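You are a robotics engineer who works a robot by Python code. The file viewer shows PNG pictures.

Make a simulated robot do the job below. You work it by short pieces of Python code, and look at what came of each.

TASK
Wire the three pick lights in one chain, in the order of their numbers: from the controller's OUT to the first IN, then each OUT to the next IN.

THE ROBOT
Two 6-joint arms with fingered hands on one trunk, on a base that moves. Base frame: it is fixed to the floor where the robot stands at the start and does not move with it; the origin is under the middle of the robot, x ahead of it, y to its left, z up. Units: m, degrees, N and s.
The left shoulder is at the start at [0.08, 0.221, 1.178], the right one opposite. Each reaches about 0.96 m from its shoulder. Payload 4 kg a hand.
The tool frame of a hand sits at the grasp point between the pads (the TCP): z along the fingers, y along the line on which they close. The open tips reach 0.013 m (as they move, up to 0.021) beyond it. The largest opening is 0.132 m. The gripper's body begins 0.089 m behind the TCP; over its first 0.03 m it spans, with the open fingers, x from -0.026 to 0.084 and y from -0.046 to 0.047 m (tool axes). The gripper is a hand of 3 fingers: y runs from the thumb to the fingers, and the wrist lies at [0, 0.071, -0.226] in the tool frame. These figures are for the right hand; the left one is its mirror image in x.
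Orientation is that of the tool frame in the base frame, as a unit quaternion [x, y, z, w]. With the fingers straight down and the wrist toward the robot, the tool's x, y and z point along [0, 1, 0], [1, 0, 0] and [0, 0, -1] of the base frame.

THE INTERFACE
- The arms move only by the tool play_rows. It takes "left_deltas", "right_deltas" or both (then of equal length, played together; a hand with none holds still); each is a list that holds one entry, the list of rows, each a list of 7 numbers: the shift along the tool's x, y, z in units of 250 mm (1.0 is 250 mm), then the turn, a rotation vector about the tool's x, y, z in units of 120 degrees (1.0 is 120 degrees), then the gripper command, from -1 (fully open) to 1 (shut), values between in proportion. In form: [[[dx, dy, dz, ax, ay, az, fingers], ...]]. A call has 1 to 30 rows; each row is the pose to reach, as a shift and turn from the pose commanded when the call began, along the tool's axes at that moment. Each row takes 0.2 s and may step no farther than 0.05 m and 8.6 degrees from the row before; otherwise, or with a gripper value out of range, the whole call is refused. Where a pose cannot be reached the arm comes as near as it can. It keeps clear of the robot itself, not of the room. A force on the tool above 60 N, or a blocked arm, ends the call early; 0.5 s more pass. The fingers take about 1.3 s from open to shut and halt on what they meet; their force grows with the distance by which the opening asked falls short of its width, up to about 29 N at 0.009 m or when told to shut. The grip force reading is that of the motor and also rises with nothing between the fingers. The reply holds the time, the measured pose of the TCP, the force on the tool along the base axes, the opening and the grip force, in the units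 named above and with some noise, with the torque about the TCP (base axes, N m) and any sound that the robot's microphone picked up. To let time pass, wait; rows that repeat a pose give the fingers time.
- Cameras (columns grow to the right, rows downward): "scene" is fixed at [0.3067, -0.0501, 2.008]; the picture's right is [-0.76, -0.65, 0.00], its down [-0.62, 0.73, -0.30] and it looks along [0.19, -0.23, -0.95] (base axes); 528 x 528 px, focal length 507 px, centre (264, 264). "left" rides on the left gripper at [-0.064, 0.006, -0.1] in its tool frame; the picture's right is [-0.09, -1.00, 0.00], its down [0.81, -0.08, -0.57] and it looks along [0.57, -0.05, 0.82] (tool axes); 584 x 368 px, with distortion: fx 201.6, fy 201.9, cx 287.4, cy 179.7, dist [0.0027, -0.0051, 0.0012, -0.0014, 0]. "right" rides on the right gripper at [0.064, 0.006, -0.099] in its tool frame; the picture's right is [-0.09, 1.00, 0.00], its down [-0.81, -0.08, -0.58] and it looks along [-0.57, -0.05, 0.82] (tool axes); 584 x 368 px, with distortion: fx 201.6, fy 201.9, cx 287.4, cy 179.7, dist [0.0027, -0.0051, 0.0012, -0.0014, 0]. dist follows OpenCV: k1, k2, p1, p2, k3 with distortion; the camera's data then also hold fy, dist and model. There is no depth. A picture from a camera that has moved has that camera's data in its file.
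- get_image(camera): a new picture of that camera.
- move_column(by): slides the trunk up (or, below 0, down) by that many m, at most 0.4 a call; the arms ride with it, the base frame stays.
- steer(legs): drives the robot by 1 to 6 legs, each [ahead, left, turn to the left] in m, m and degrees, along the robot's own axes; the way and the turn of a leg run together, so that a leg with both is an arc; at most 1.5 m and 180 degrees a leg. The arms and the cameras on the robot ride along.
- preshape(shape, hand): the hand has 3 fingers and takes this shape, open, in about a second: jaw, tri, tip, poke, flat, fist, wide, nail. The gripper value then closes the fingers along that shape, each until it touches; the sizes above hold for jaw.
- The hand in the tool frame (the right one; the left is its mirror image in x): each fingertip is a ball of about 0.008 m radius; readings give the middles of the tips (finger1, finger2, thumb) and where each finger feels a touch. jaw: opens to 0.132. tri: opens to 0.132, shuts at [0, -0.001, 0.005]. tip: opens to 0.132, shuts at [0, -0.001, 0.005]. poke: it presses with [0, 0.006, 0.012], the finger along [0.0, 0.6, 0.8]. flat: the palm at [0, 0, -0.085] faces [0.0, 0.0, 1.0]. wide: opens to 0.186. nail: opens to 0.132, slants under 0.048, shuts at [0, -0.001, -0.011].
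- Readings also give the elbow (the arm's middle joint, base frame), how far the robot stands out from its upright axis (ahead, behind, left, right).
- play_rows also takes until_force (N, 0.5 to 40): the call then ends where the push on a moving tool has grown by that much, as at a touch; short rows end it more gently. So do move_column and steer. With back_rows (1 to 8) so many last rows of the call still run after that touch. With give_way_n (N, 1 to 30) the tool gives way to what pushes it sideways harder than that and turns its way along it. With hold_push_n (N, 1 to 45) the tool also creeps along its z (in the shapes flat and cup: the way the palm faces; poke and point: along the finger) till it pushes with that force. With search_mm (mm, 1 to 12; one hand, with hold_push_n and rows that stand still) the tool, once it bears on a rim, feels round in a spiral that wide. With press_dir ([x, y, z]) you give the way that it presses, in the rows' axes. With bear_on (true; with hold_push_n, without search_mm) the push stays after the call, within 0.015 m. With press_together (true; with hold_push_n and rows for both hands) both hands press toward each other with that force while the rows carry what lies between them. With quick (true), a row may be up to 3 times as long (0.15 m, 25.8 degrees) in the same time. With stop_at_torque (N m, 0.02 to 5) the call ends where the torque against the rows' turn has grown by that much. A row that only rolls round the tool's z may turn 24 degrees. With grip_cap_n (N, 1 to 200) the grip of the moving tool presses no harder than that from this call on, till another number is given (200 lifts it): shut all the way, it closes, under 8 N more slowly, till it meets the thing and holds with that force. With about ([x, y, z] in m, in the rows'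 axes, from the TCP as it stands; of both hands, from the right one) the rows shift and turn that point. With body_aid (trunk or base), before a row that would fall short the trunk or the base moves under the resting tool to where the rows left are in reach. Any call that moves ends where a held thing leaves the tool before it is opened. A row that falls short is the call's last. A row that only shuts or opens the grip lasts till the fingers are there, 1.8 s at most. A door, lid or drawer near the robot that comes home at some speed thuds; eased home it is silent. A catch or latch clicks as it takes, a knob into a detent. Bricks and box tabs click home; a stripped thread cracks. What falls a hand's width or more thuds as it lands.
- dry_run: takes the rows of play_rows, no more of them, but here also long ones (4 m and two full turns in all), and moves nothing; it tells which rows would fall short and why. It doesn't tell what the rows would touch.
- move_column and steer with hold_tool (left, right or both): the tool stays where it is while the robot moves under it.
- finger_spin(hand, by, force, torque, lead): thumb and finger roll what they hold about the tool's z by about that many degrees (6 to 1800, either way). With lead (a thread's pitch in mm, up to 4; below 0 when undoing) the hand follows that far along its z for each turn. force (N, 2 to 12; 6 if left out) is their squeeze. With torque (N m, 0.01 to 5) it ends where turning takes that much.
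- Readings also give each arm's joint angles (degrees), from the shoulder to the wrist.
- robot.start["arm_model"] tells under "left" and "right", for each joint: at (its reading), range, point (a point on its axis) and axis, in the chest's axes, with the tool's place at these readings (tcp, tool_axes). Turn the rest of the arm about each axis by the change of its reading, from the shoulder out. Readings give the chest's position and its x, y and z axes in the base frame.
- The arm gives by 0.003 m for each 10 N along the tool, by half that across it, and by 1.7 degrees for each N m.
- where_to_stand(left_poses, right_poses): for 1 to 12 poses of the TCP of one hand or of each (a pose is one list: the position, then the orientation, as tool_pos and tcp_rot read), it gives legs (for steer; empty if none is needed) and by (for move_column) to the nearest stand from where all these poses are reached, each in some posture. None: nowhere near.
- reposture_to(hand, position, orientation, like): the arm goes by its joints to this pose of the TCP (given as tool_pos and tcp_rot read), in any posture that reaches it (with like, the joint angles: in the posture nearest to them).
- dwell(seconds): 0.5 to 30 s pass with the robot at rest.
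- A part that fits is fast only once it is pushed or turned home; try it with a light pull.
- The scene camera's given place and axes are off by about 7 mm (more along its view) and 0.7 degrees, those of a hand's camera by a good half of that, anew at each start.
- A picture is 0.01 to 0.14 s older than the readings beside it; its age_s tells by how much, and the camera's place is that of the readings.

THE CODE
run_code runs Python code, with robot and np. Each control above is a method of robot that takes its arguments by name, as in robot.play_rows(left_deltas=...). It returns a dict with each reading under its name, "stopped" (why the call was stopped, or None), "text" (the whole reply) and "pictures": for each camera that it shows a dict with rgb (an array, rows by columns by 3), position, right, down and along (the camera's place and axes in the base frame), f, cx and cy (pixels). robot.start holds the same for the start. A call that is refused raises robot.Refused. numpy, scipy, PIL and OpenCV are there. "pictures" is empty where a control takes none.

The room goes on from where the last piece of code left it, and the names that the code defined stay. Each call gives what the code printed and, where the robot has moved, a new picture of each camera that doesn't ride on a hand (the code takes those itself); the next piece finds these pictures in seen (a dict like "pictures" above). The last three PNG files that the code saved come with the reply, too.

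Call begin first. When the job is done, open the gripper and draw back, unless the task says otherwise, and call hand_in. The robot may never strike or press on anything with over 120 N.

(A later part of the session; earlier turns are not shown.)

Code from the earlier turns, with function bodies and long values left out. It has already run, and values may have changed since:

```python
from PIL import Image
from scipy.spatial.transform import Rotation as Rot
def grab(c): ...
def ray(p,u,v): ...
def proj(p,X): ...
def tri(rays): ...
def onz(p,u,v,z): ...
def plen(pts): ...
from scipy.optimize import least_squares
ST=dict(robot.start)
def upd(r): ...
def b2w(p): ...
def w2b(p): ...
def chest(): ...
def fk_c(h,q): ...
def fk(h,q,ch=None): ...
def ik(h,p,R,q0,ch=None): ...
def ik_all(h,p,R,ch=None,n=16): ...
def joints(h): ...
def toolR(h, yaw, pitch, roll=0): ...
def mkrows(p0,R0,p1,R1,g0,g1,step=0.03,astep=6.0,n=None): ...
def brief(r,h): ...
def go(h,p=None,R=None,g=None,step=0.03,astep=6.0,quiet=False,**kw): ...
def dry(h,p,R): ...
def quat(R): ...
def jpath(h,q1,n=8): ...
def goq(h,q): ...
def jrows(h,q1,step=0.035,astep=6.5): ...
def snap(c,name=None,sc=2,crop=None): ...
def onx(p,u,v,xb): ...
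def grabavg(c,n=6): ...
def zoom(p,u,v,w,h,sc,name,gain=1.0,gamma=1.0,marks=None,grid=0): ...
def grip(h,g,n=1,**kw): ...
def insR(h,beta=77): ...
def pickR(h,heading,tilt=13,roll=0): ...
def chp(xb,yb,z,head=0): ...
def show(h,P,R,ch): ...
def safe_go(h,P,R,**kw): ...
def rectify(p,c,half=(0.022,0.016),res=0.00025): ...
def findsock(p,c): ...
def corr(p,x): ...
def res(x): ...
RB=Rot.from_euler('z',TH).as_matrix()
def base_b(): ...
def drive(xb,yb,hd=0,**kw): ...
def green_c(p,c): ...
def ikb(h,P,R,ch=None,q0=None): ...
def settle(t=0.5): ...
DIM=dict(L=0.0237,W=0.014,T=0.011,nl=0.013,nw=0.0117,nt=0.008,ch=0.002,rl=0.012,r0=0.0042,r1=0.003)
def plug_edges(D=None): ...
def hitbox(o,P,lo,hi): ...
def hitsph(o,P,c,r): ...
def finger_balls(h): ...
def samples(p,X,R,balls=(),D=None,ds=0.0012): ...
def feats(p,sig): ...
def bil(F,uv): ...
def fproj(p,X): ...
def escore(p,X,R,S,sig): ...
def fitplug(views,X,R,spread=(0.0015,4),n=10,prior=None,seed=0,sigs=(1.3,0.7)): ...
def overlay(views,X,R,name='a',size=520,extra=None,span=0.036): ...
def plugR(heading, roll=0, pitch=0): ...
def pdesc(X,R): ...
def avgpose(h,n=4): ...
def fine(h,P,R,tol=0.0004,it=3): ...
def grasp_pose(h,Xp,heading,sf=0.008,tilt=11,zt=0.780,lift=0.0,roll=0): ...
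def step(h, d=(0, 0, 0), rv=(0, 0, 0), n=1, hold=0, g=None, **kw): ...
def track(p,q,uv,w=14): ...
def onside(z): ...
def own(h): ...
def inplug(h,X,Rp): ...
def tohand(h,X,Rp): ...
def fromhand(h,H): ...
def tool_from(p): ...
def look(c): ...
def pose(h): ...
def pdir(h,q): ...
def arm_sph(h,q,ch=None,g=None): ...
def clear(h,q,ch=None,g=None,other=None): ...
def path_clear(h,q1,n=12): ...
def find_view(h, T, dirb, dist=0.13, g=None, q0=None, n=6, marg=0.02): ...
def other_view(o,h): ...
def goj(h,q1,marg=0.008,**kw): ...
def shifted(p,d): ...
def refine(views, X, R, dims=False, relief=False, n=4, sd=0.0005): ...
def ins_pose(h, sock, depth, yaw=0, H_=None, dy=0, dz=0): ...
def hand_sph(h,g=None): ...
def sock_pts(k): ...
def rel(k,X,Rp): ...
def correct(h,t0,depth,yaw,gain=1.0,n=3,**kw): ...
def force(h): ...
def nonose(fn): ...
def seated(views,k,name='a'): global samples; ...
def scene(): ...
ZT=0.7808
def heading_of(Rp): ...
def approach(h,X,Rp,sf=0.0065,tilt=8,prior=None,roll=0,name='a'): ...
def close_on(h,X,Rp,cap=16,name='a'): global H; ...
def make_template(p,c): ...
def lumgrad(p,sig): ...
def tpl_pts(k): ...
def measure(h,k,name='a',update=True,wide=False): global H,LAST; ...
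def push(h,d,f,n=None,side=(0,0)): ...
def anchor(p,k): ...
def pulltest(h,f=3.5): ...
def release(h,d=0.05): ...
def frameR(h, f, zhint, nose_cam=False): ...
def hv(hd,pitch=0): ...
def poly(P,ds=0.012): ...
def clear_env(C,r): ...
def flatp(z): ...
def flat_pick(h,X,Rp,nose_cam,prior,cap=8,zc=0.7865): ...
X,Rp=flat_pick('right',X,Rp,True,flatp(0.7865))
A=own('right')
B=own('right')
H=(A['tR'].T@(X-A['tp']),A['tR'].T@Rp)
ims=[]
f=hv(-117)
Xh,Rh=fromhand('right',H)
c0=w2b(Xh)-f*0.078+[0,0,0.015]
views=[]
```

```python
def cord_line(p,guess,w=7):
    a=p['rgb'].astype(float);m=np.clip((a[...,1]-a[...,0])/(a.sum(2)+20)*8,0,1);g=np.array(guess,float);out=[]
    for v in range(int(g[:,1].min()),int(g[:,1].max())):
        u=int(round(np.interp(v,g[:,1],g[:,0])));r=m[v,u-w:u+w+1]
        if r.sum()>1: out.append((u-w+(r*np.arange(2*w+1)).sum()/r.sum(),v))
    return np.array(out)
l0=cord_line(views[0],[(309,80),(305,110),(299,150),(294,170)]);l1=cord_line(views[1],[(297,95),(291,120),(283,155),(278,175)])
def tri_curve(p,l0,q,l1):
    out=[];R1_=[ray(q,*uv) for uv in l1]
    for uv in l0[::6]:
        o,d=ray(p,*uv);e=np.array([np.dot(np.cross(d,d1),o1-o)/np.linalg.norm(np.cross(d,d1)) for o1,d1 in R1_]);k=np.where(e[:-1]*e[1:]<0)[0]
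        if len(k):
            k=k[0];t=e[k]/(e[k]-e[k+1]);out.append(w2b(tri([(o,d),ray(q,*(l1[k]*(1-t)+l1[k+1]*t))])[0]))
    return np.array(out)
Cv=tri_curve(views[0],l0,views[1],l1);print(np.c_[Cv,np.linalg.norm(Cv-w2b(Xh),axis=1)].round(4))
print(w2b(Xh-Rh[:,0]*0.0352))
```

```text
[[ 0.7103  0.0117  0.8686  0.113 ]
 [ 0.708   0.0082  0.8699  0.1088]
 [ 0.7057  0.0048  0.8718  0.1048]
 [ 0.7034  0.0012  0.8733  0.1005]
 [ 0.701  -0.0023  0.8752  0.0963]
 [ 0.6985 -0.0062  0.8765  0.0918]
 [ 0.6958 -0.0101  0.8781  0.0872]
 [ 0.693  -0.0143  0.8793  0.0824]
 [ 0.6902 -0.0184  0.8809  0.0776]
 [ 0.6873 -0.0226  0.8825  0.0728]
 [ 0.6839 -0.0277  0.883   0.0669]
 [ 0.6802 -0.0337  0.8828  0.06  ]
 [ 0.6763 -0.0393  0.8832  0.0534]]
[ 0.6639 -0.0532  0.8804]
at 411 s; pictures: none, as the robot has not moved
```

```python
c0=np.array([0.6902,-0.0184,0.8809]);RL=pickR('left',-124,10.5);PL=b2w(c0)-RL@[0,0,0.004]
q,e=ik('left',PL,RL,joints('left'));print(q.round(0),e,clear('left',q))
go('left',PL+[0,0,0.025],RL,step=0.012,astep=3,quiet=True);go('left',PL,RL,step=0.008,until_force=4);settle()
A=own('left');im1=zoom(A,285,160,90,110,6,None,gain=1.4,marks=proj(A,Cv@RB.T))
grip('left',1.0,n=3,grip_cap_n=10);settle();B=own('left');im2=zoom(B,285,160,90,110,6,None,gain=1.4)
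Image.fromarray(np.hstack([np.array(im1),np.array(im2)])).save('a.png')
```

```text
[   1.   12.    0.   95. -150.   78.  -30.] 1.511580356900979e-14 (np.float64(0.056822100073741305), np.float64(0.029939191560081693))
left t 413.6 pos_b [ 0.6911 -0.0173  0.8845] F_b [ 0.2 -0.2 -0.3] w 0.0272 gf 0.1 q [0.7, 11.3, 0.0, 95.6, -150.1, 78.0, -30.2] stopped: None
  > left joints allow a turn about the tool's z of: [70.0, -20.0]
left g 1.0 w 0.0 gf 10.1 tips [[-0.0119, 0.0062, 0.0063], [0.012, 0.0053, 0.0071], [-0.0003, -0.0079, 0.006]] F [-0.2  0.2 -1.5] None ['right_touch: [[0.0095, 0.0074, 0.0055], [-0.0106, 0.0057, 0.0051], [0.0, -0.0086, 0.0034]]']
at 417 s; pictures: scene, a.png
```

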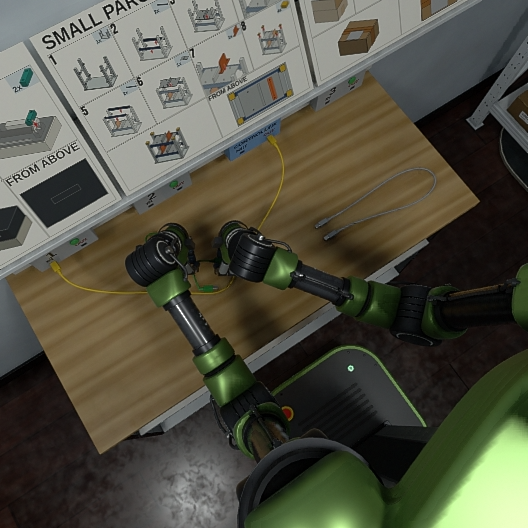

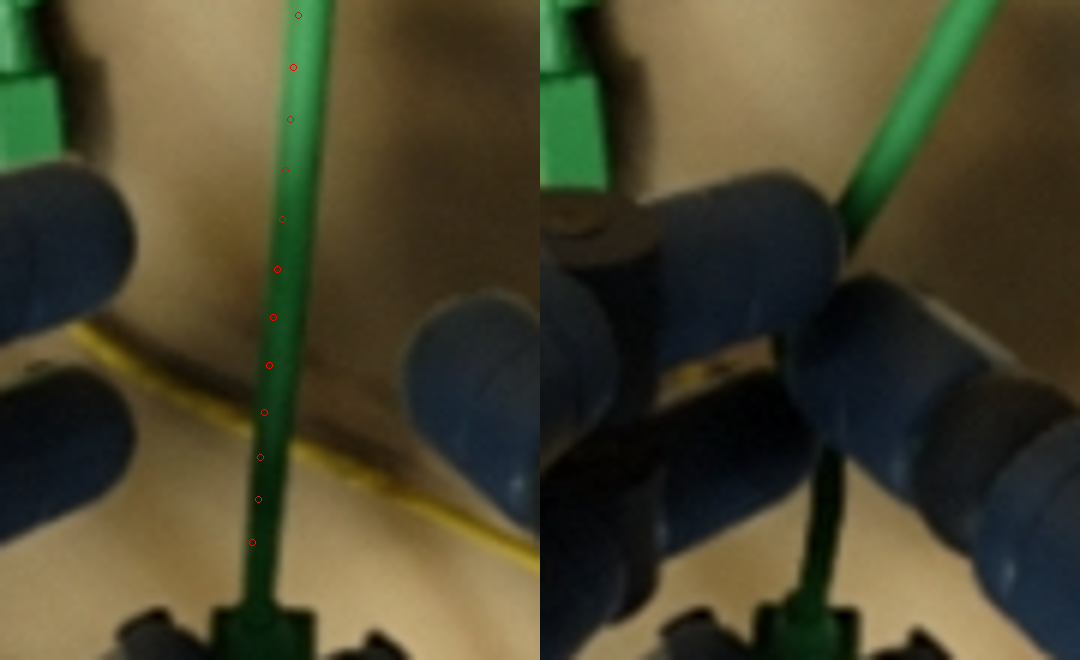

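```python
print(ST.get('left_touch'),ST['left_finger_force'],force('left'),force('right'))
A=own('right')
step('left',(-0.002,-0.003,0.008),n=3);settle();print(ST.get('left_touch'),ST['left_finger_force'],force('left'),force('right'))
B=own('left');C=own('right')
Image.fromarray(np.hstack([np.array(zoom(B,285,160,90,110,5,None,gain=1.6)),np.array(zoom(A,290,215,90,110,5,None,gain=1.6)),np.array(zoom(C,290,215,90,110,5,None,gain=1.6))])).save('a.png')
```

```text
[[-0.0111, 0.0055, 0.0063], [0.0115, 0.0066, 0.0048], [0.0012, -0.0042, 0.0047]] 9.5 [-0.9 -1.2  0. ] [0.4 0.2 0.6]
[[-0.0111, 0.0055, 0.0063], [0.0115, 0.0066, 0.0048], [0.0012, -0.0042, 0.0047]] 9.8 [ 1.5  3.  -0.3] [-0.9 -2.3 -0.3]
at 420 s; pictures: scene, a.png
```

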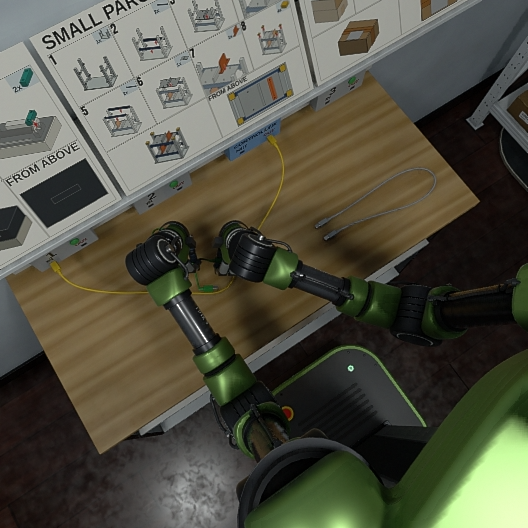

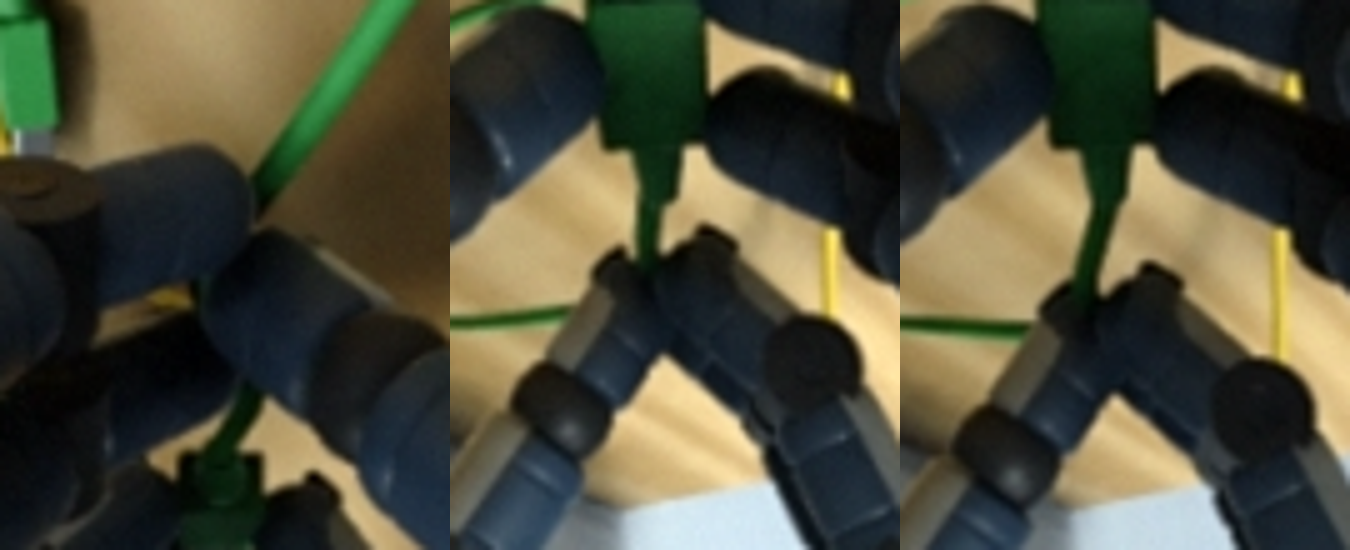

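```python
def upd(r):
    for h in('left','right'):
        if 'clock' in r and h+'_touch' not in r: ST[h+'_touch']=None
    for k,v in r.items():
        if k!='pictures': ST[k]=v
    return r
step('left',(0.001,0.002,-0.007),n=3)
grip('right',0.1);settle(1.0)
A=own('right')
r=step('right',(-0.02,-0.04,0.04),n=6,until_force=5);brief(r,'right');settle(1.0)
B=own('right');C=own('left')
Image.fromarray(np.hstack([np.array(zoom(p,290,v,150,170,3,None,gain=1.5,grid=20)) for p,v in((A,190),(B,190),(C,200))])).save('a.png')
```

```text
right g 0.1 w 0.0588 gf 0.0 tips [[0.0118, 0.0376, 0.0052], [-0.0124, 0.0373, 0.0048], [-0.0004, -0.0394, 0.0047]] F [-0.3  0.6  0.4] None []
right t 426.5 pos_b [ 0.6352 -0.1172  0.9231] F_b [ 0.2 -0.8 -0.8] w 0.0588 gf 0.0 q [-36.3, 7.2, 0.0, 106.2, -28.6, -80.1, -113.6] stopped: None
  > right joints allow a turn about the tool's z of: [50.0, -50.0]
at 428 s; pictures: scene, a.png
```

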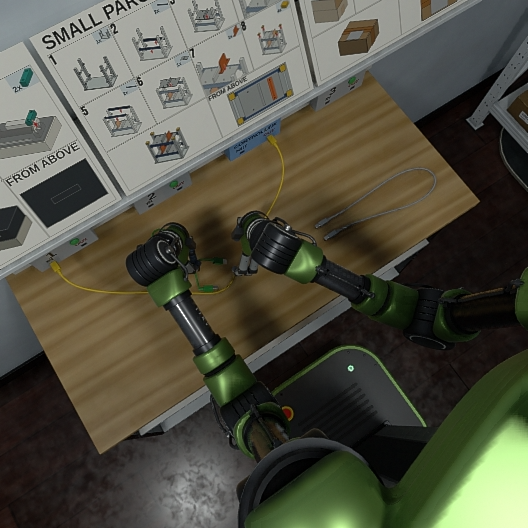

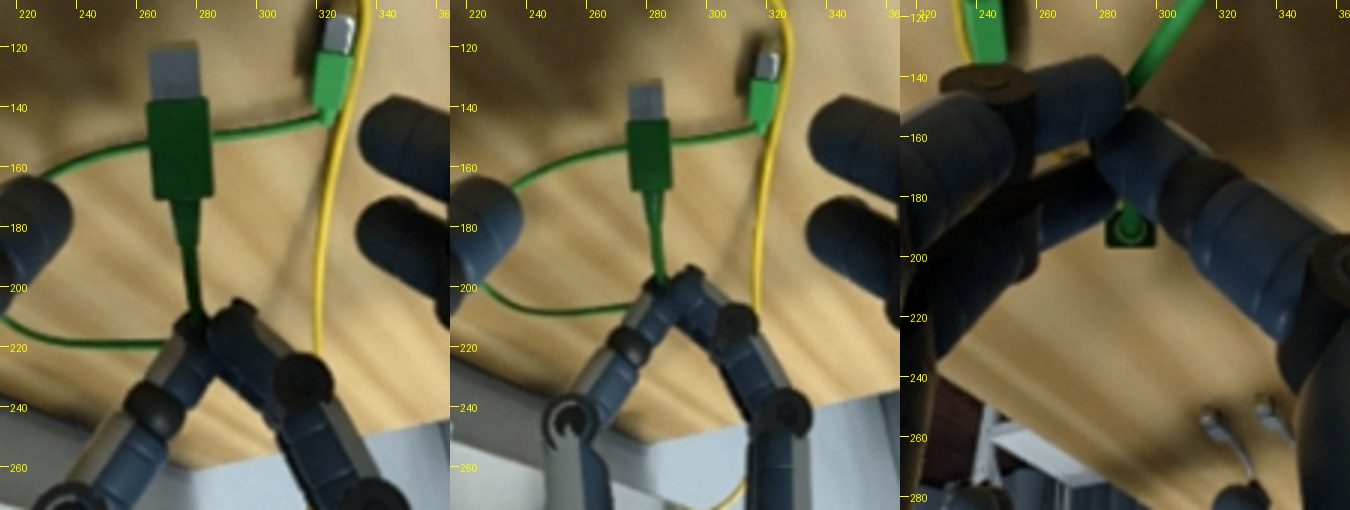

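```python
C['balls']=finger_balls('left')
Xi=tri([ray(A,274,138),ray(B,281,144),ray(C,291,191)])[0];print(w2b(Xi))
X,Rp=fitplug([A,B,C],Xi,plugR(-115,90,-30),n=8,spread=(0.0015,6));pdesc(X,Rp);overlay([A,B,C],X,Rp,size=420,span=0.03)
def air_grasp(h,X,Rp,sf=0.0075,tilt=12,e_rear=-0.001):
    # wide faces between the fingers, fingers on top
    a=Rp[:,0];t=Rp[:,2]*np.sign(Rp[2,2]);w=np.cross(t,a)*(1 if h=='right' else -1)   # w: the way the fingers point
    T_=np.radians(tilt);z=w*np.cos(T_)+a*np.sin(T_);R=np.stack([np.cross(t,z),t,z],1);sx=-1 if h=='right' else 1
    rear=np.array([-sx*0.012,0,0.0048]);Prear=X-a*(sf+0.024*np.cos(T_))-w*e_rear
    return Prear-R@rear,R
P,R=air_grasp('right',X,Rp);q,e=ik('right',P,R,[-57,19,0,57,-50,-84,104]);print(w2b(P),w2b(R.T).round(2),q.round(0),e,clear('right',q,g=0.5))
```

```text
[ 0.6623 -0.0808  0.846 ]
fit scores [np.float64(-100.4), np.float64(-92.2), np.float64(-90.7), np.float64(-90.6), np.float64(-90.3)] spread deg [np.float64(11.2), np.float64(0.2), np.float64(0.1)]
plug front [ 0.6621 -0.081   0.8461] heading -118.8 pitch -39.0 roll(0=on side) -89.4
[ 0.6642 -0.0642  0.8588] [[ 0.55  0.57  0.62]
 [-0.31 -0.55  0.78]
 [ 0.78 -0.62 -0.12]] [-58.  24.   0.  49. -57. -62. 141.] 7.400294794497941e-10 (np.float64(0.027844644595134374), np.float64(0.011231214942488304))
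at 428 s; pictures: a.png
```

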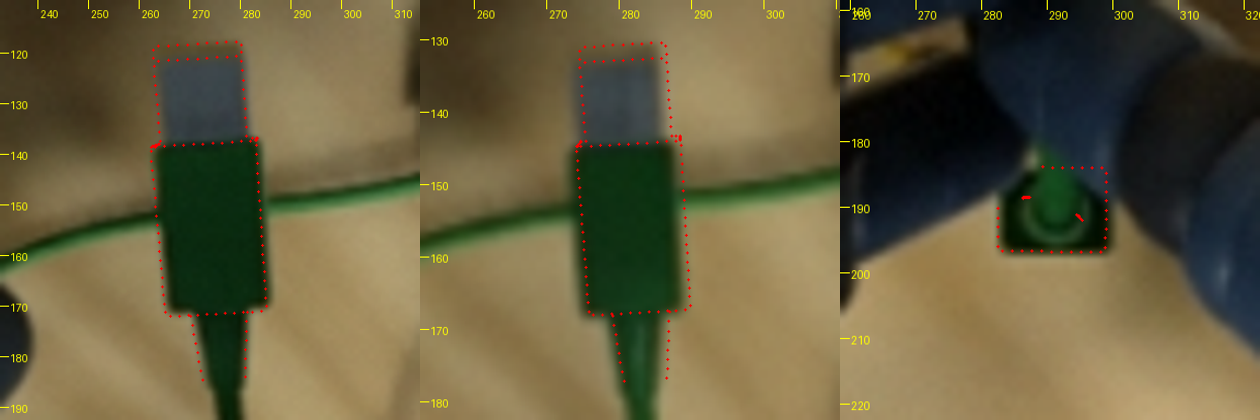

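```python
tp,_=pose('left');HL=tohand('left',X,Rp)
RL=pickR('left',-124,30);q,e=ik('left',tp+b2w((-0.01,0,0.005)),RL,joints('left'));print(q.round(0),e,clear('left',q))
step('right',(-0.02,-0.08,0.03),n=4)
safe_go('left',tp+b2w((-0.01,0,0.005)),RL,step=0.01,astep=3);settle(1.0)
X,Rp=fromhand('left',HL);pdesc(X,Rp)
P,R=air_grasp('right',X,Rp);qg,e=ik('right',P,R,[-57,19,0,57,-50,-84,104]);print(qg.round(0),e,clear('right',qg,g=0.5))
qp,e=ik('right',P-R[:,2]*0.05+b2w((-0.01,-0.025,0.01)),R,qg);print(qp.round(0),e,clear('right',qp))
qm=(joints('right')+qp)/2;_,Rm,_=fk('right',qm);qm,e=ik('right',b2w((0.60,-0.24,0.90)),Rm,qm);print(qm.round(0),e,path_clear('right',qm))
grip('right',0.5)
```

```text
[   7.   17.    0.   85. -134.   85.  -28.] 7.915602837411588e-09 (np.float64(0.0343333098341472), np.float64(0.07466323616766656))
left t 430.7 pos_b [ 0.6805 -0.0185  0.8908] F_b [-0.6  0.1 -0.1] w 0.0 gf 10.1 q [7.4, 15.9, 0.0, 86.0, -134.4, 85.0, -27.7] stopped: None
  > left joints allow a turn about the tool's z of: [60.0, -40.0]
plug front [ 0.6465 -0.0878  0.8744] heading -119.3 pitch -20.3 roll(0=on side) 88.7
[-59.  25.   0.  52. -49. -76. 122.] 6.390897869043076e-12 (np.float64(0.0415028301760655), np.float64(-0.0021842763260834924))
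[-64.  21.   0.  61. -48. -83. 121.] 2.884489242381689e-14 (np.float64(0.05175406894190661), np.float64(-0.030554976949587892))
[-31. -21.   0. 118. -31. -71. -11.] 3.2597541742723573e-15 [0.077  0.1226]
right g 0.5 w 0.0322 gf 0.1 tips [[0.012, 0.0239, 0.0049], [-0.0122, 0.0245, 0.0048], [0.0007, -0.0248, 0.0032]] F [-1.  -0.6 -0.8] None []
at 433 s; pictures: scene
```

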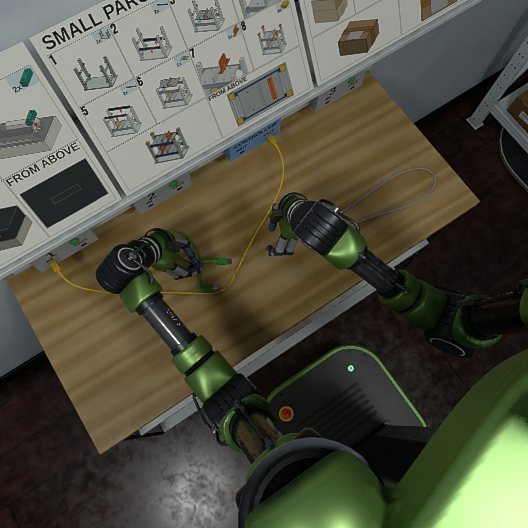

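```python
cp,cR=chest()
for cz in(1.405,1.46):
  for hd in(-110,-100,-90):
    for pos in((0.68,-0.02,0.89),(0.70,0.02,0.88)):
        ch=(np.r_[cp[:2],cz],cR);RL=pickR('left',hd,32);qL,eL=ik('left',b2w(pos),RL,joints('left'),ch)
        X,Rp=b2w(pos)+RL@HL[0],RL@HL[1];P,R=air_grasp('right',X,Rp);oth=arm_sph('left',qL,ch)
        qg,e=ik('right',P,R,[-57,19,0,57,-50,-84,104],ch);qp,e2=ik('right',P-R[:,2]*0.045,R,qg,ch)
        print(cz,hd,pos,qL.round(0),round(eL,3),round(clear_env(*oth),3),qg.round(0),round(e+e2,3),np.round(clear('right',qg,ch,0.5,oth),3),np.round(clear('right',qp,ch,0.5,oth),3))
```

```text
1.405 -110 (0.68, -0.02, 0.89) [   8.   12.    0.   90. -137.   77.  -17.] 0.0 0.065 [-57.  15.   0.  67. -47. -69. 105.] 0.0 [0.042 0.013] [ 0.046 -0.01 ]
1.405 -110 (0.7, 0.02, 0.88) [  13.   16.    0.   83. -135.   78.  -22.] 0.0 0.052 [-58.  25.   0.  51. -49. -65. 111.] 0.0 [0.032 0.013] [ 0.036 -0.007]
1.405 -100 (0.68, -0.02, 0.89) [   8.    8.    0.   95. -142.   71.   -8.] 0.0 0.086 [-55.  10.   0.  75. -44. -62.  94.] 0.0 [0.042 0.013] [0.046 0.02 ]
1.405 -100 (0.7, 0.02, 0.88) [  12.   12.    0.   88. -139.   72.  -14.] 0.0 0.072 [-55.  18.   0.  62. -46. -59.  98.] 0.0 [0.032 0.013] [0.036 0.014]
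1.405 -90 (0.68, -0.02, 0.89) [   7.    5.    0.   99. -148.   66.    2.] 0.0 0.089 [-51.   5.   0.  80. -38. -54.  81.] 0.0 [0.042 0.013] [0.046 0.029]
1.405 -90 (0.7, 0.02, 0.88) [  12.    9.    0.   93. -145.   66.   -4.] 0.0 0.079 [-52.  13.   0.  69. -40. -51.  85.] 0.0 [0.032 0.013] [0.036 0.029]
1.46 -110 (0.68, -0.02, 0.89) [   8.   12.    0.   81. -135.   70.  -24.] 0.0 0.065 [-57.  19.   0.  52. -51. -62. 114.] 0.0 [0.042 0.013] [0.046 0.027]
1.46 -110 (0.7, 0.02, 0.88) [  13.   16.    0.   73. -133.   71.  -29.] 0.0 0.052 [-58.  34.   0.  24. -57. -55. 126.] 0.0 [0.032 0.013] [0.036 0.019]
1.46 -100 (0.68, -0.02, 0.89) [   8.    8.    0.   86. -139.   64.  -15.] 0.0 0.086 [-55.  13.   0.  61. -48. -54. 103.] 0.0 [0.042 0.013] [0.046 0.029]
1.46 -100 (0.7, 0.02, 0.88) [  12.   12.    0.   79. -137.   65.  -20.] 0.0 0.072 [-55.  23.   0.  44. -53. -51. 110.] 0.0 [0.032 0.013] [0.036 0.029]
1.46 -90 (0.68, -0.02, 0.89) [   7.    4.    0.   91. -145.   58.   -4.] 0.0 0.089 [-51.   8.   0.  68. -43. -46.  89.] 0.0 [0.042 0.013] [0.046 0.029]
1.46 -90 (0.7, 0.02, 0.88) [  12.    8.    0.   84. -142.   59.  -10.] 0.0 0.079 [-52.  17.   0.  53. -48. -43.  96.] 0.0 [0.032 0.013] [0.036 0.029]
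at 433 s; pictures: none, as the robot has not moved
```

```python
safe_go('left',b2w((0.68,-0.02,0.895)),pickR('left',-92,32),step=0.01,astep=3);settle(1.0)
X,Rp=fromhand('left',HL)
P,R=air_grasp('right',X,Rp);qg,e=ik('right',P,R,[-51,5,0,80,-38,-54,81])
qp,e=ik('right',P-R[:,2]*0.05,R,qg);print(qp.round(0),e,clear('right',qp))
qm=(joints('right')+qp)/2;_,Rm,_=fk('right',qm);qm,e=ik('right',b2w((0.60,-0.21,0.90)),Rm,qm);print(qm.round(0),e,path_clear('right',qm))
r=goj('right',qm)
if r: r=goj('right',qp)
settle(1.0);A=own('right');C=own('left')
overlay([A,C],X,Rp,size=500,span=0.045)
```

```text
left t 435.6 pos_b [ 0.6807 -0.0219  0.8943] F_b [-0.4 -0.1  0.1] w 0.0 gf 9.8 q [6.8, 5.1, 0.0, 100.0, -147.0, 67.7, 0.3] stopped: None
  > left joints allow a turn about the tool's z of: [100.0, -20.0]
[-58.   2.   0.  86. -41. -61.  87.] 6.753308574606931e-13 (np.float64(0.051065520414456125), np.float64(0.029074567760454167))
[-27. -22.   0. 116. -25. -55. -28.] 2.289658924013856e-09 [0.0801 0.1187]
right t 440.0 pos_b [ 0.6004 -0.2105  0.9001] F_b [-0.5  0.9  1.2] w 0.0325 gf 0.1 q [-27.1, -22.5, 0.0, 116.5, -25.1, -56.1, -27.9] stopped: None
  > right joints allow a turn about the tool's z of: [230.0, -100.0]
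right t 443.3 pos_b [ 0.6297 -0.0739  0.8947] F_b [ 0.5 -0.1  0.6] w 0.0325 gf 0.2 q [-58.0, 1.2, 0.0, 87.0, -40.9, -61.2, 87.0] stopped: None
  > right joints allow a turn about the tool's z of: [50.0, -280.0]
at 444 s; pictures: scene, a.png
```

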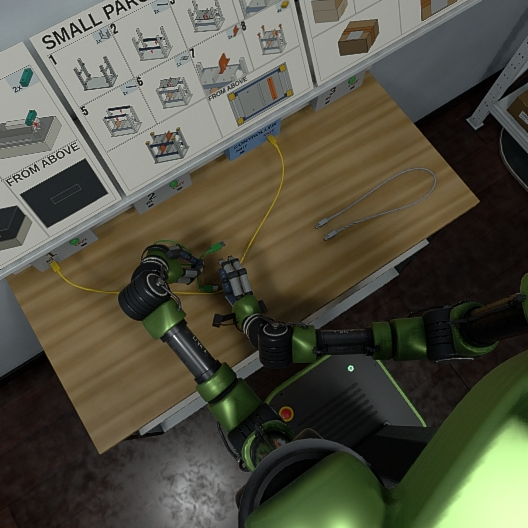

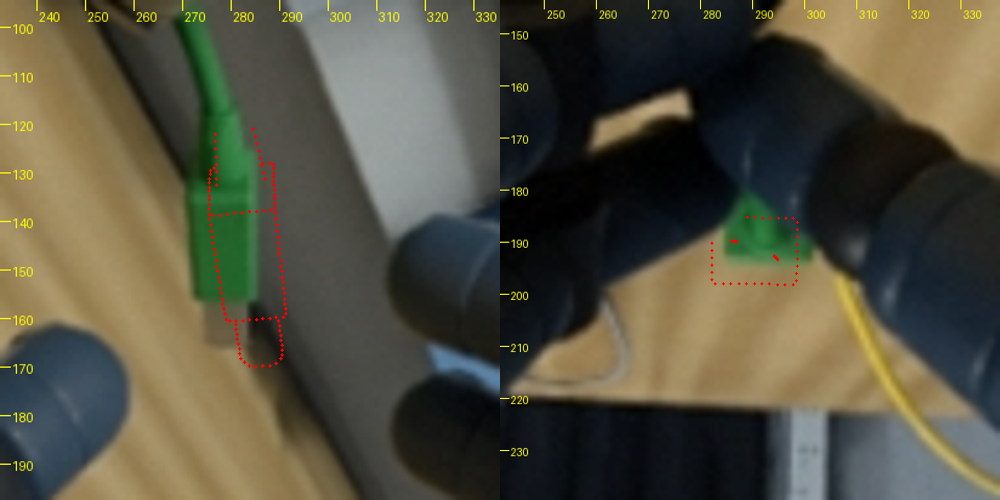

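```python
Xi=tri([ray(A,278.5,156),ray(C,293,187)])[0]
X,Rp=fitplug([A,C],Xi,Rp,n=8,spread=(0.001,4));pdesc(X,Rp);overlay([A,C],X,Rp,size=400,span=0.03,name='b')
P,R=air_grasp('right',X,Rp);q,e=ik('right',P,R,joints('right'));print(clear('right',q))
go('right',P-R[:,2]*0.025,R,step=0.01,astep=3,quiet=True);go('right',P,R,step=0.006,until_force=3);settle(1.0)
A=own('right');C=own('left')
X,Rp=fitplug([A,C],X,Rp,n=5,spread=(0.001,3));pdesc(X,Rp);inplug('right',X,Rp)
tp,tR=pose('right');overlay([A,C],X,Rp,size=520,span=0.036,extra=np.array([tp+tR@t for t in np.array(ST['right_fingertips'])]))
```

```text
fit scores [np.float64(-42.2), np.float64(-40.8), np.float64(-40.8), np.float64(-40.6), np.float64(-40.2)] spread deg [np.float64(11.4), np.float64(13.8), np.float64(27.5)]
plug front [ 0.6899 -0.0959  0.876 ] heading -106.7 pitch -21.0 roll(0=on side) 82.3
(np.float64(0.047423189625999576), np.float64(-0.023916595712936122))
right t 447.6 pos_b [ 0.6909 -0.0745  0.8837] F_b [-0.1 -0.2 -0.4] w 0.0325 gf 0.0 q [-53.2, 16.1, 0.0, 70.4, -38.5, -67.8, 98.7] stopped: None
  > right joints allow a turn about the tool's z of: [50.0, -30.0]
fit scores [np.float64(-39.2), np.float64(-34.3), np.float64(-33.2), np.float64(-31.0), np.float64(-28.1)] spread deg [np.float64(57.2), np.float64(40.7), np.float64(7.9)]
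plug front [ 0.6751 -0.0794  0.8854] heading -125.3 pitch -10.3 roll(0=on side) 71.9
tips in plug frame (mm; fwd, wide, thin) [[-21.8, -12.5, -24.7], [2.4, -16.4, -22.0], [-15.9, -16.4, 25.8]]
at 449 s; pictures: scene, b.png, a.png
```

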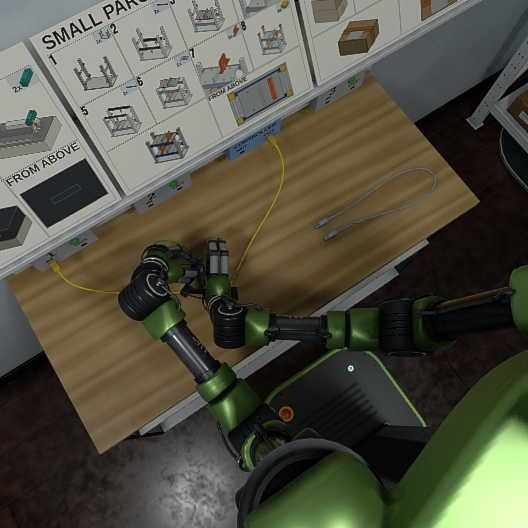

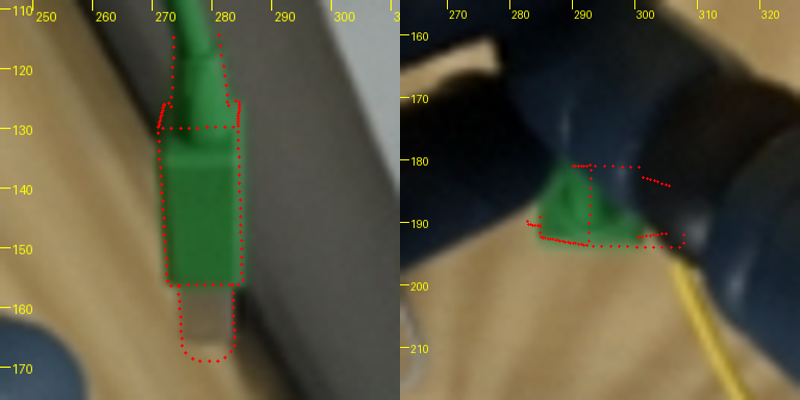

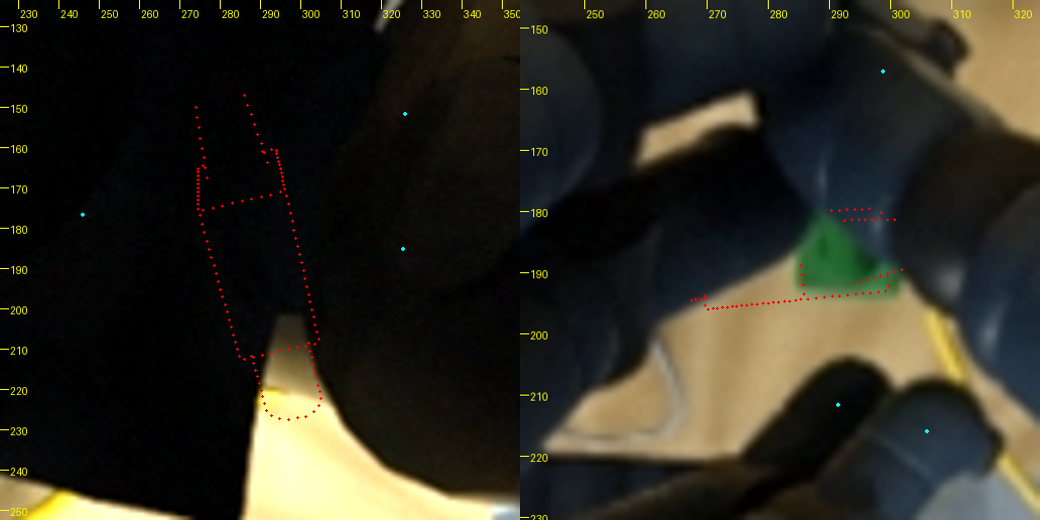

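```python
print(force('right'),force('left'))
tp,tR=pose('right');r=go('right',tp-tR[:,2]*0.055,step=0.008,until_force=4)
def cgo(h,P,R,marg=0.004,**kw):
    p0,R0=pose(h);q=joints(h);o='left' if h=='right' else 'right';oth=arm_sph(o,joints(o));cs_=[]
    for s_ in(0.33,0.66,1):
        q,e=ik(h,p0+(P-p0)*s_,R0@Rot.from_rotvec(Rot.from_matrix(R0.T@R).as_rotvec()*s_).as_matrix(),q);cs_.append(clear(h,q,other=oth))
        if e>0.003: print('NOT MOVED, reach',q.round(0),e);return None
    c=np.min(cs_,0)
    if c.min()<marg: print('NOT MOVED, clearance',c);return None
    return go(h,P,R,**kw)
X0,Rp0=fromhand('left',HL)
P,R=air_grasp('right',X0,Rp0)
VS=[]
for back,up,ro in((0.05,0.0,0),(0.05,0.035,25)):
    R2_=Rot.from_rotvec(Rp0[:,0]*np.radians(ro)*np.sign(np.cross(Rp0[:,0],R[:,2])[2])*-1).as_matrix()@R
    cgo('right',P-R2_[:,2]*back+b2w((0,-0.01,up*0.3)),R2_,step=0.012,astep=3);settle(1.0);VS.append(own('right'))
C=own('left')
overlay(VS+[C],X0,Rp0,size=450,span=0.04)
```

```text
[-0.1 -0.3  0.2] [-0.1  0.3  0.1]
right t 451.8 pos_b [ 0.6547 -0.0589  0.8926] F_b [ 0.2 -0.6  0.5] w 0.0325 gf 0.0 q [-57.7, 14.7, 0.0, 73.9, -39.1, -72.3, 101.2] stopped: None
  > right hand out of reach, approached as far as the arm can: row 6 (row 6: the arm would meet the other arm; short by 0.006 m and 0.0 degrees) | right joints allow a turn about the tool's z of: [50.0, 0.0]
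right t 453.8 pos_b [ 0.6324 -0.0795  0.8914] F_b [0.1 1.6 0. ] w 0.0325 gf 0.1 q [-57.3, 0.8, 0.0, 87.0, -41.2, -60.5, 87.0] stopped: None
  > right joints allow a turn about the tool's z of: [50.0, -280.0]
right t 457.0 pos_b [ 0.6403 -0.0869  0.9208] F_b [-0.3 -0.6  0.3] w 0.0328 gf 0.1 q [-47.2, 2.9, 0.0, 103.5, -10.1, -84.8, 57.3] stopped: None
  > right joints allow a turn about the tool's z of: [90.0, -240.0]
at 458 s; pictures: scene, a.png
```

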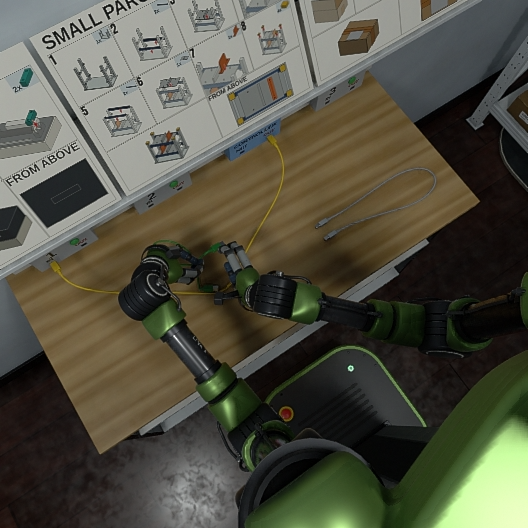

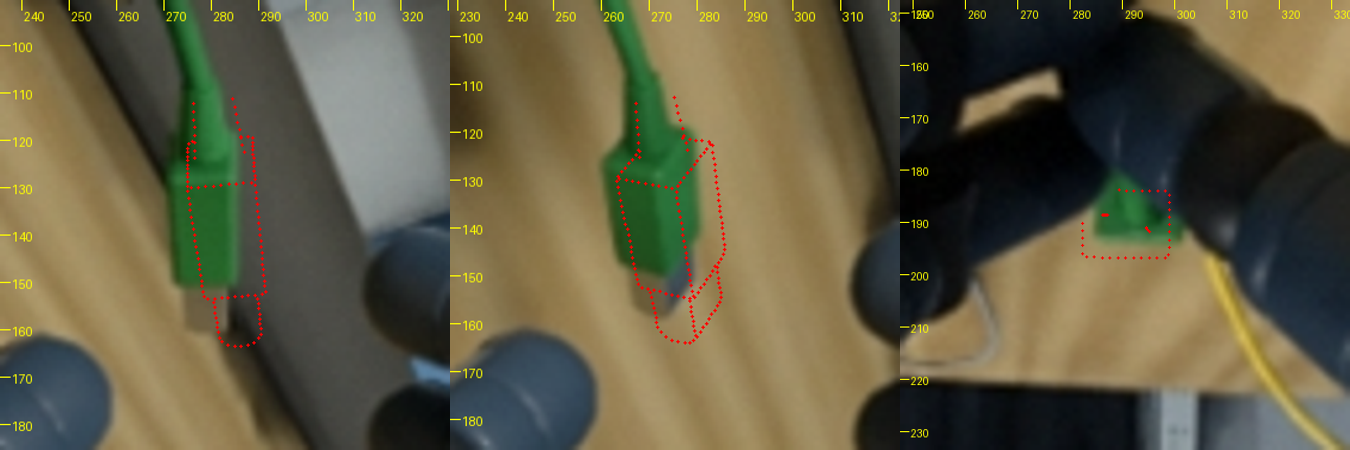

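```python
def fit_pts(obs,X,Rp):
    def f(x):
        R2=Rp@Rot.from_rotvec(x[3:]).as_matrix();return np.concatenate([fproj(p,(X+x[:3]+R2@np.array(m))[None])[0]-uv for p,m,uv in obs])
    s=least_squares(f,np.zeros(6),x_scale=0.001);print('pts rms',np.sqrt(np.mean(s.fun**2)).round(2));return X+s.x[:3],Rp@Rot.from_rotvec(s.x[3:]).as_matrix()
def upright(Rp): return Rp@np.diag([1,1,1] if Rp[2,2]>0 else [1,-1,-1])
Rp0=upright(Rp0);L_,W_,T_=DIM['L'],DIM['W']/2,DIM['T']/2
obs=[(VS[0],(-L_,-W_,-T_),(271.5,127)),(VS[0],(-L_,-W_,T_),(285,126.5)),(VS[0],(0,-W_,-T_),(272.5,150.5)),(VS[0],(0,-W_,T_),(285,150)),
(VS[1],(-L_,-W_,-T_),(260,126.5)),(VS[1],(-L_,-W_,T_),(272,128.5)),(VS[1],(0,-W_,-T_),(263.5,148)),(VS[1],(0,-W_,T_),(274,150)),(VS[1],(-L_,W_,T_),(279,119.5)),(VS[1],(0,W_,T_),(280.5,140)),
(C,(-L_,-W_,T_),(285,193.5)),(C,(-L_,W_,T_),(301.5,193.5))]
X,Rp=fit_pts(obs,X0,Rp0);pdesc(X,Rp)
X,Rp,vs,_=refine([C]+VS,X,Rp,relief=True,sd=0.0005);pdesc(X,Rp);overlay(vs,X,Rp,size=450,span=0.03)
P,R=air_grasp('right',X,Rp);q,e=ik('right',P,R,joints('right'));print(q.round(0),clear('right',q))
```

```text
pts rms 0.54
plug front [ 0.6906 -0.0927  0.8754] heading -85.3 pitch -24.4 roll(0=on side) 85.8
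refine -77.7 view shifts px [ 0.2  0.3 -0.2 -0.3] 
plug front [ 0.6902 -0.093   0.8757] heading -87.0 pitch -23.8 roll(0=on side) 87.6
[-51.   5.   0.  82. -35. -52.  83.] (np.float64(0.0460167588071735), np.float64(0.009629610488681105))
at 458 s; pictures: a.png
```

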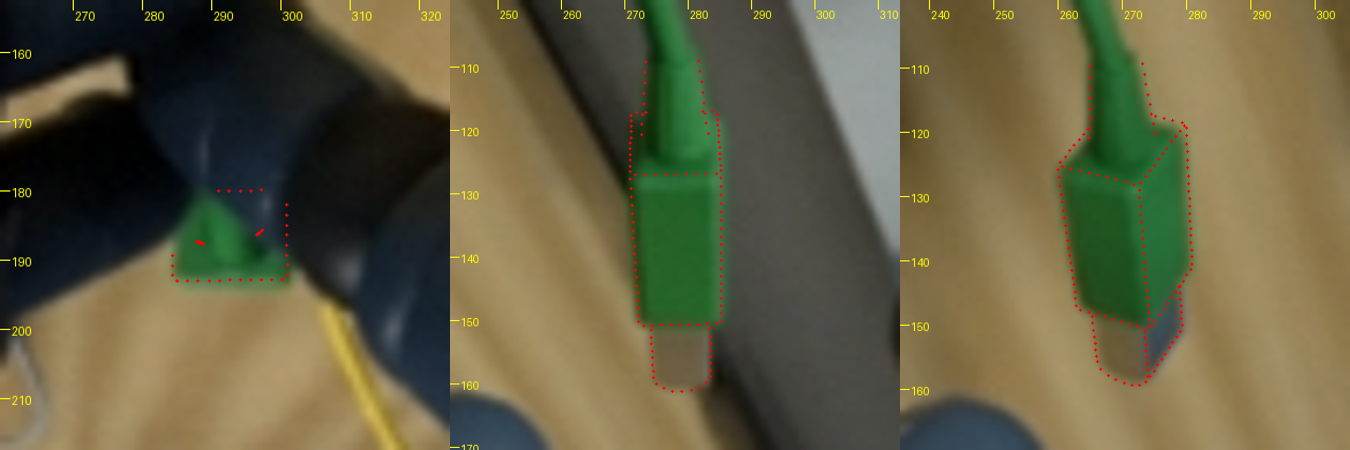

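```python
r=cgo('right',P-R[:,2]*0.04,R,step=0.012,astep=3,quiet=True)
if r: r=cgo('right',P,R,step=0.006,until_force=3)
settle(1.0);A=own('right');C=own('left');inplug('right',X,Rp)
tp,tR=pose('right');tips=np.array([tp+tR@t for t in np.array(ST['right_fingertips'])])
ring=np.concatenate([t+0.008*(np.outer(np.cos(np.arange(24)/24*6.283),C['right'])+np.outer(np.sin(np.arange(24)/24*6.283),C['down'])) for t in tips])
overlay([A],X,Rp,size=520,span=0.036,name='b');overlay([C],X,Rp,size=520,span=0.045,extra=ring)
Image.fromarray(np.hstack([np.array(Image.open('b.png')),np.array(Image.open('a.png'))])).save('a.png')
import os;os.remove('b.png')
```

```text
right t 462.4 pos_b [ 0.684  -0.077   0.8836] F_b [-0.   0.7 -0.4] w 0.0328 gf 0.1 q [-50.2, 4.6, 0.0, 82.3, -34.7, -51.8, 82.5] stopped: None
  > right joints allow a turn about the tool's z of: [40.0, -290.0]
tips in plug frame (mm; fwd, wide, thin) [[-28.8, 1.7, 24.3], [-4.6, -2.8, 24.4], [-17.1, -1.8, -25.2]]
at 463 s; pictures: scene, a.png
```

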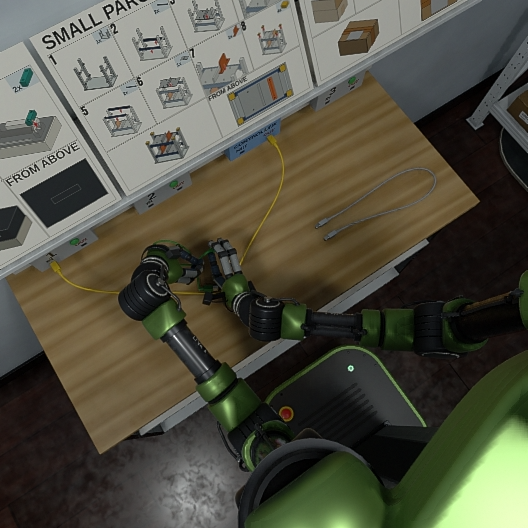

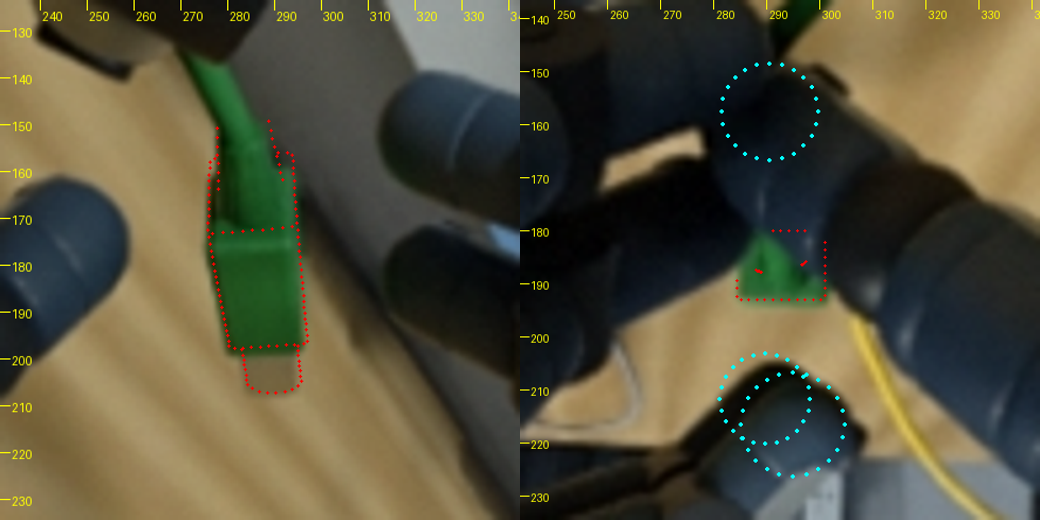

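```python
step('right',w2b(-Rp[:,1]*0.003-Rp[:,0]*0.0035),n=2,until_force=3);settle(1.0);print(clear('right',joints('right')))
A=own('right');C=own('left');inplug('right',X,Rp)
Image.fromarray(np.hstack([np.array(zoom(A,286,180,100,80,6,None,gain=1.5,grid=10)),np.array(zoom(C,293,200,50,40,12,None,gain=1.7,grid=5))])).save('a.png')
```

```text
(np.float64(0.05046911019292234), np.float64(0.01217059545503457))
tips in plug frame (mm; fwd, wide, thin) [[-34.8, -0.2, 25.4], [-10.6, -4.7, 25.5], [-23.1, -3.6, -24.1]]
at 465 s; pictures: scene, a.png
```

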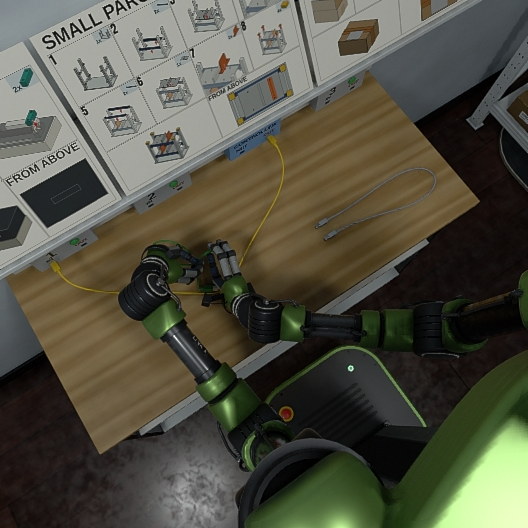

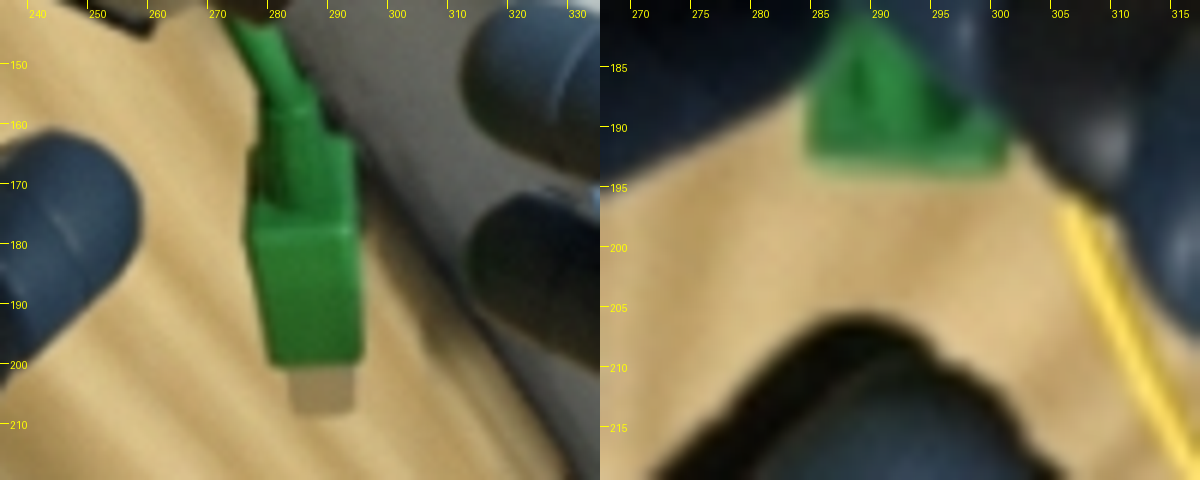

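```python
grip('right',1.0,grip_cap_n=6);grip('right',1.0,n=3,grip_cap_n=12);settle();A=own('right')
grip('left',0.45);settle()
tp,tR=pose('left');r=step('left',w2b(-tR[:,2])*0.05+[0,0.02,0],n=6,until_force=4);brief(r,'left');settle()
B=own('right');C=look('left');C['balls']=finger_balls('right');print(ST['right_touch'])
Xi=X+Rp[:,0]*-0.002
X2,Rp2=fitplug([B,C],Xi,Rp,n=6,spread=(0.001,3));pdesc(X2,Rp2);inplug('right',X2,Rp2);overlay([A,B,C],X2,Rp2,size=450,span=0.03)
```

```text
right g 1.0 w 0.0066 gf 4.6 tips [[0.011, 0.0088, 0.0054], [-0.0123, 0.0124, 0.0049], [-0.0002, -0.0157, 0.0049]] F [ 0.1 -0.1 -1.3] None ['right_touch: [[0.0109, 0.0016, 0.0046], -, [0.0002, -0.0069, 0.0039]]']
right g 1.0 w 0.0065 gf 11.9 tips [[0.012, 0.0081, 0.0056], [-0.0123, 0.011, 0.0051], [-0.0006, -0.013, 0.004]] F [-0.5 -0.   0.1] None ['right_touch: [[0.0105, 0.003, 0.0038], [-0.0118, 0.0055, 0.005], [0.0001, -0.0065, 0.0044]]']
left g 0.45 w 0.0381 gf 0.1 tips [[-0.0126, 0.026, 0.0049], [0.0115, 0.0263, 0.0051], [-0.0004, -0.027, 0.0043]] F [ 0.2  0.3 -0.1] None ['right_touch: [[0.0114, 0.003, 0.0044], [-0.0107, 0.0049, 0.0045], [0.0002, -0.0054, 0.004]]']
left t 472.9 pos_b [0.6799 0.0278 0.9374] F_b [ 0.3 -0.2  0. ] w 0.0377 gf 0.1 q [13.3, 7.7, 0.0, 104.2, -144.5, 76.7, -1.0] stopped: None
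  > left joints allow a turn about the tool's z of: [90.0, -20.0]
[[0.0102, 0.003, 0.0038], [-0.0112, 0.0052, 0.0055], [0.0001, -0.0064, 0.0047]]
fit scores [np.float64(-33.6), np.float64(-33.6), np.float64(-33.3), np.float64(-33.2), np.float64(-32.9)] spread deg [np.float64(1.4), np.float64(0.5), np.float64(0.3)]
plug front [ 0.6888 -0.0908  0.8762] heading -88.0 pitch -26.6 roll(0=on side) 87.1
tips in plug frame (mm; fwd, wide, thin) [[-33.5, 1.4, 7.6], [-9.4, -3.9, 12.4], [-19.8, -2.6, -12.2]]
at 473 s; pictures: scene, a.png
```

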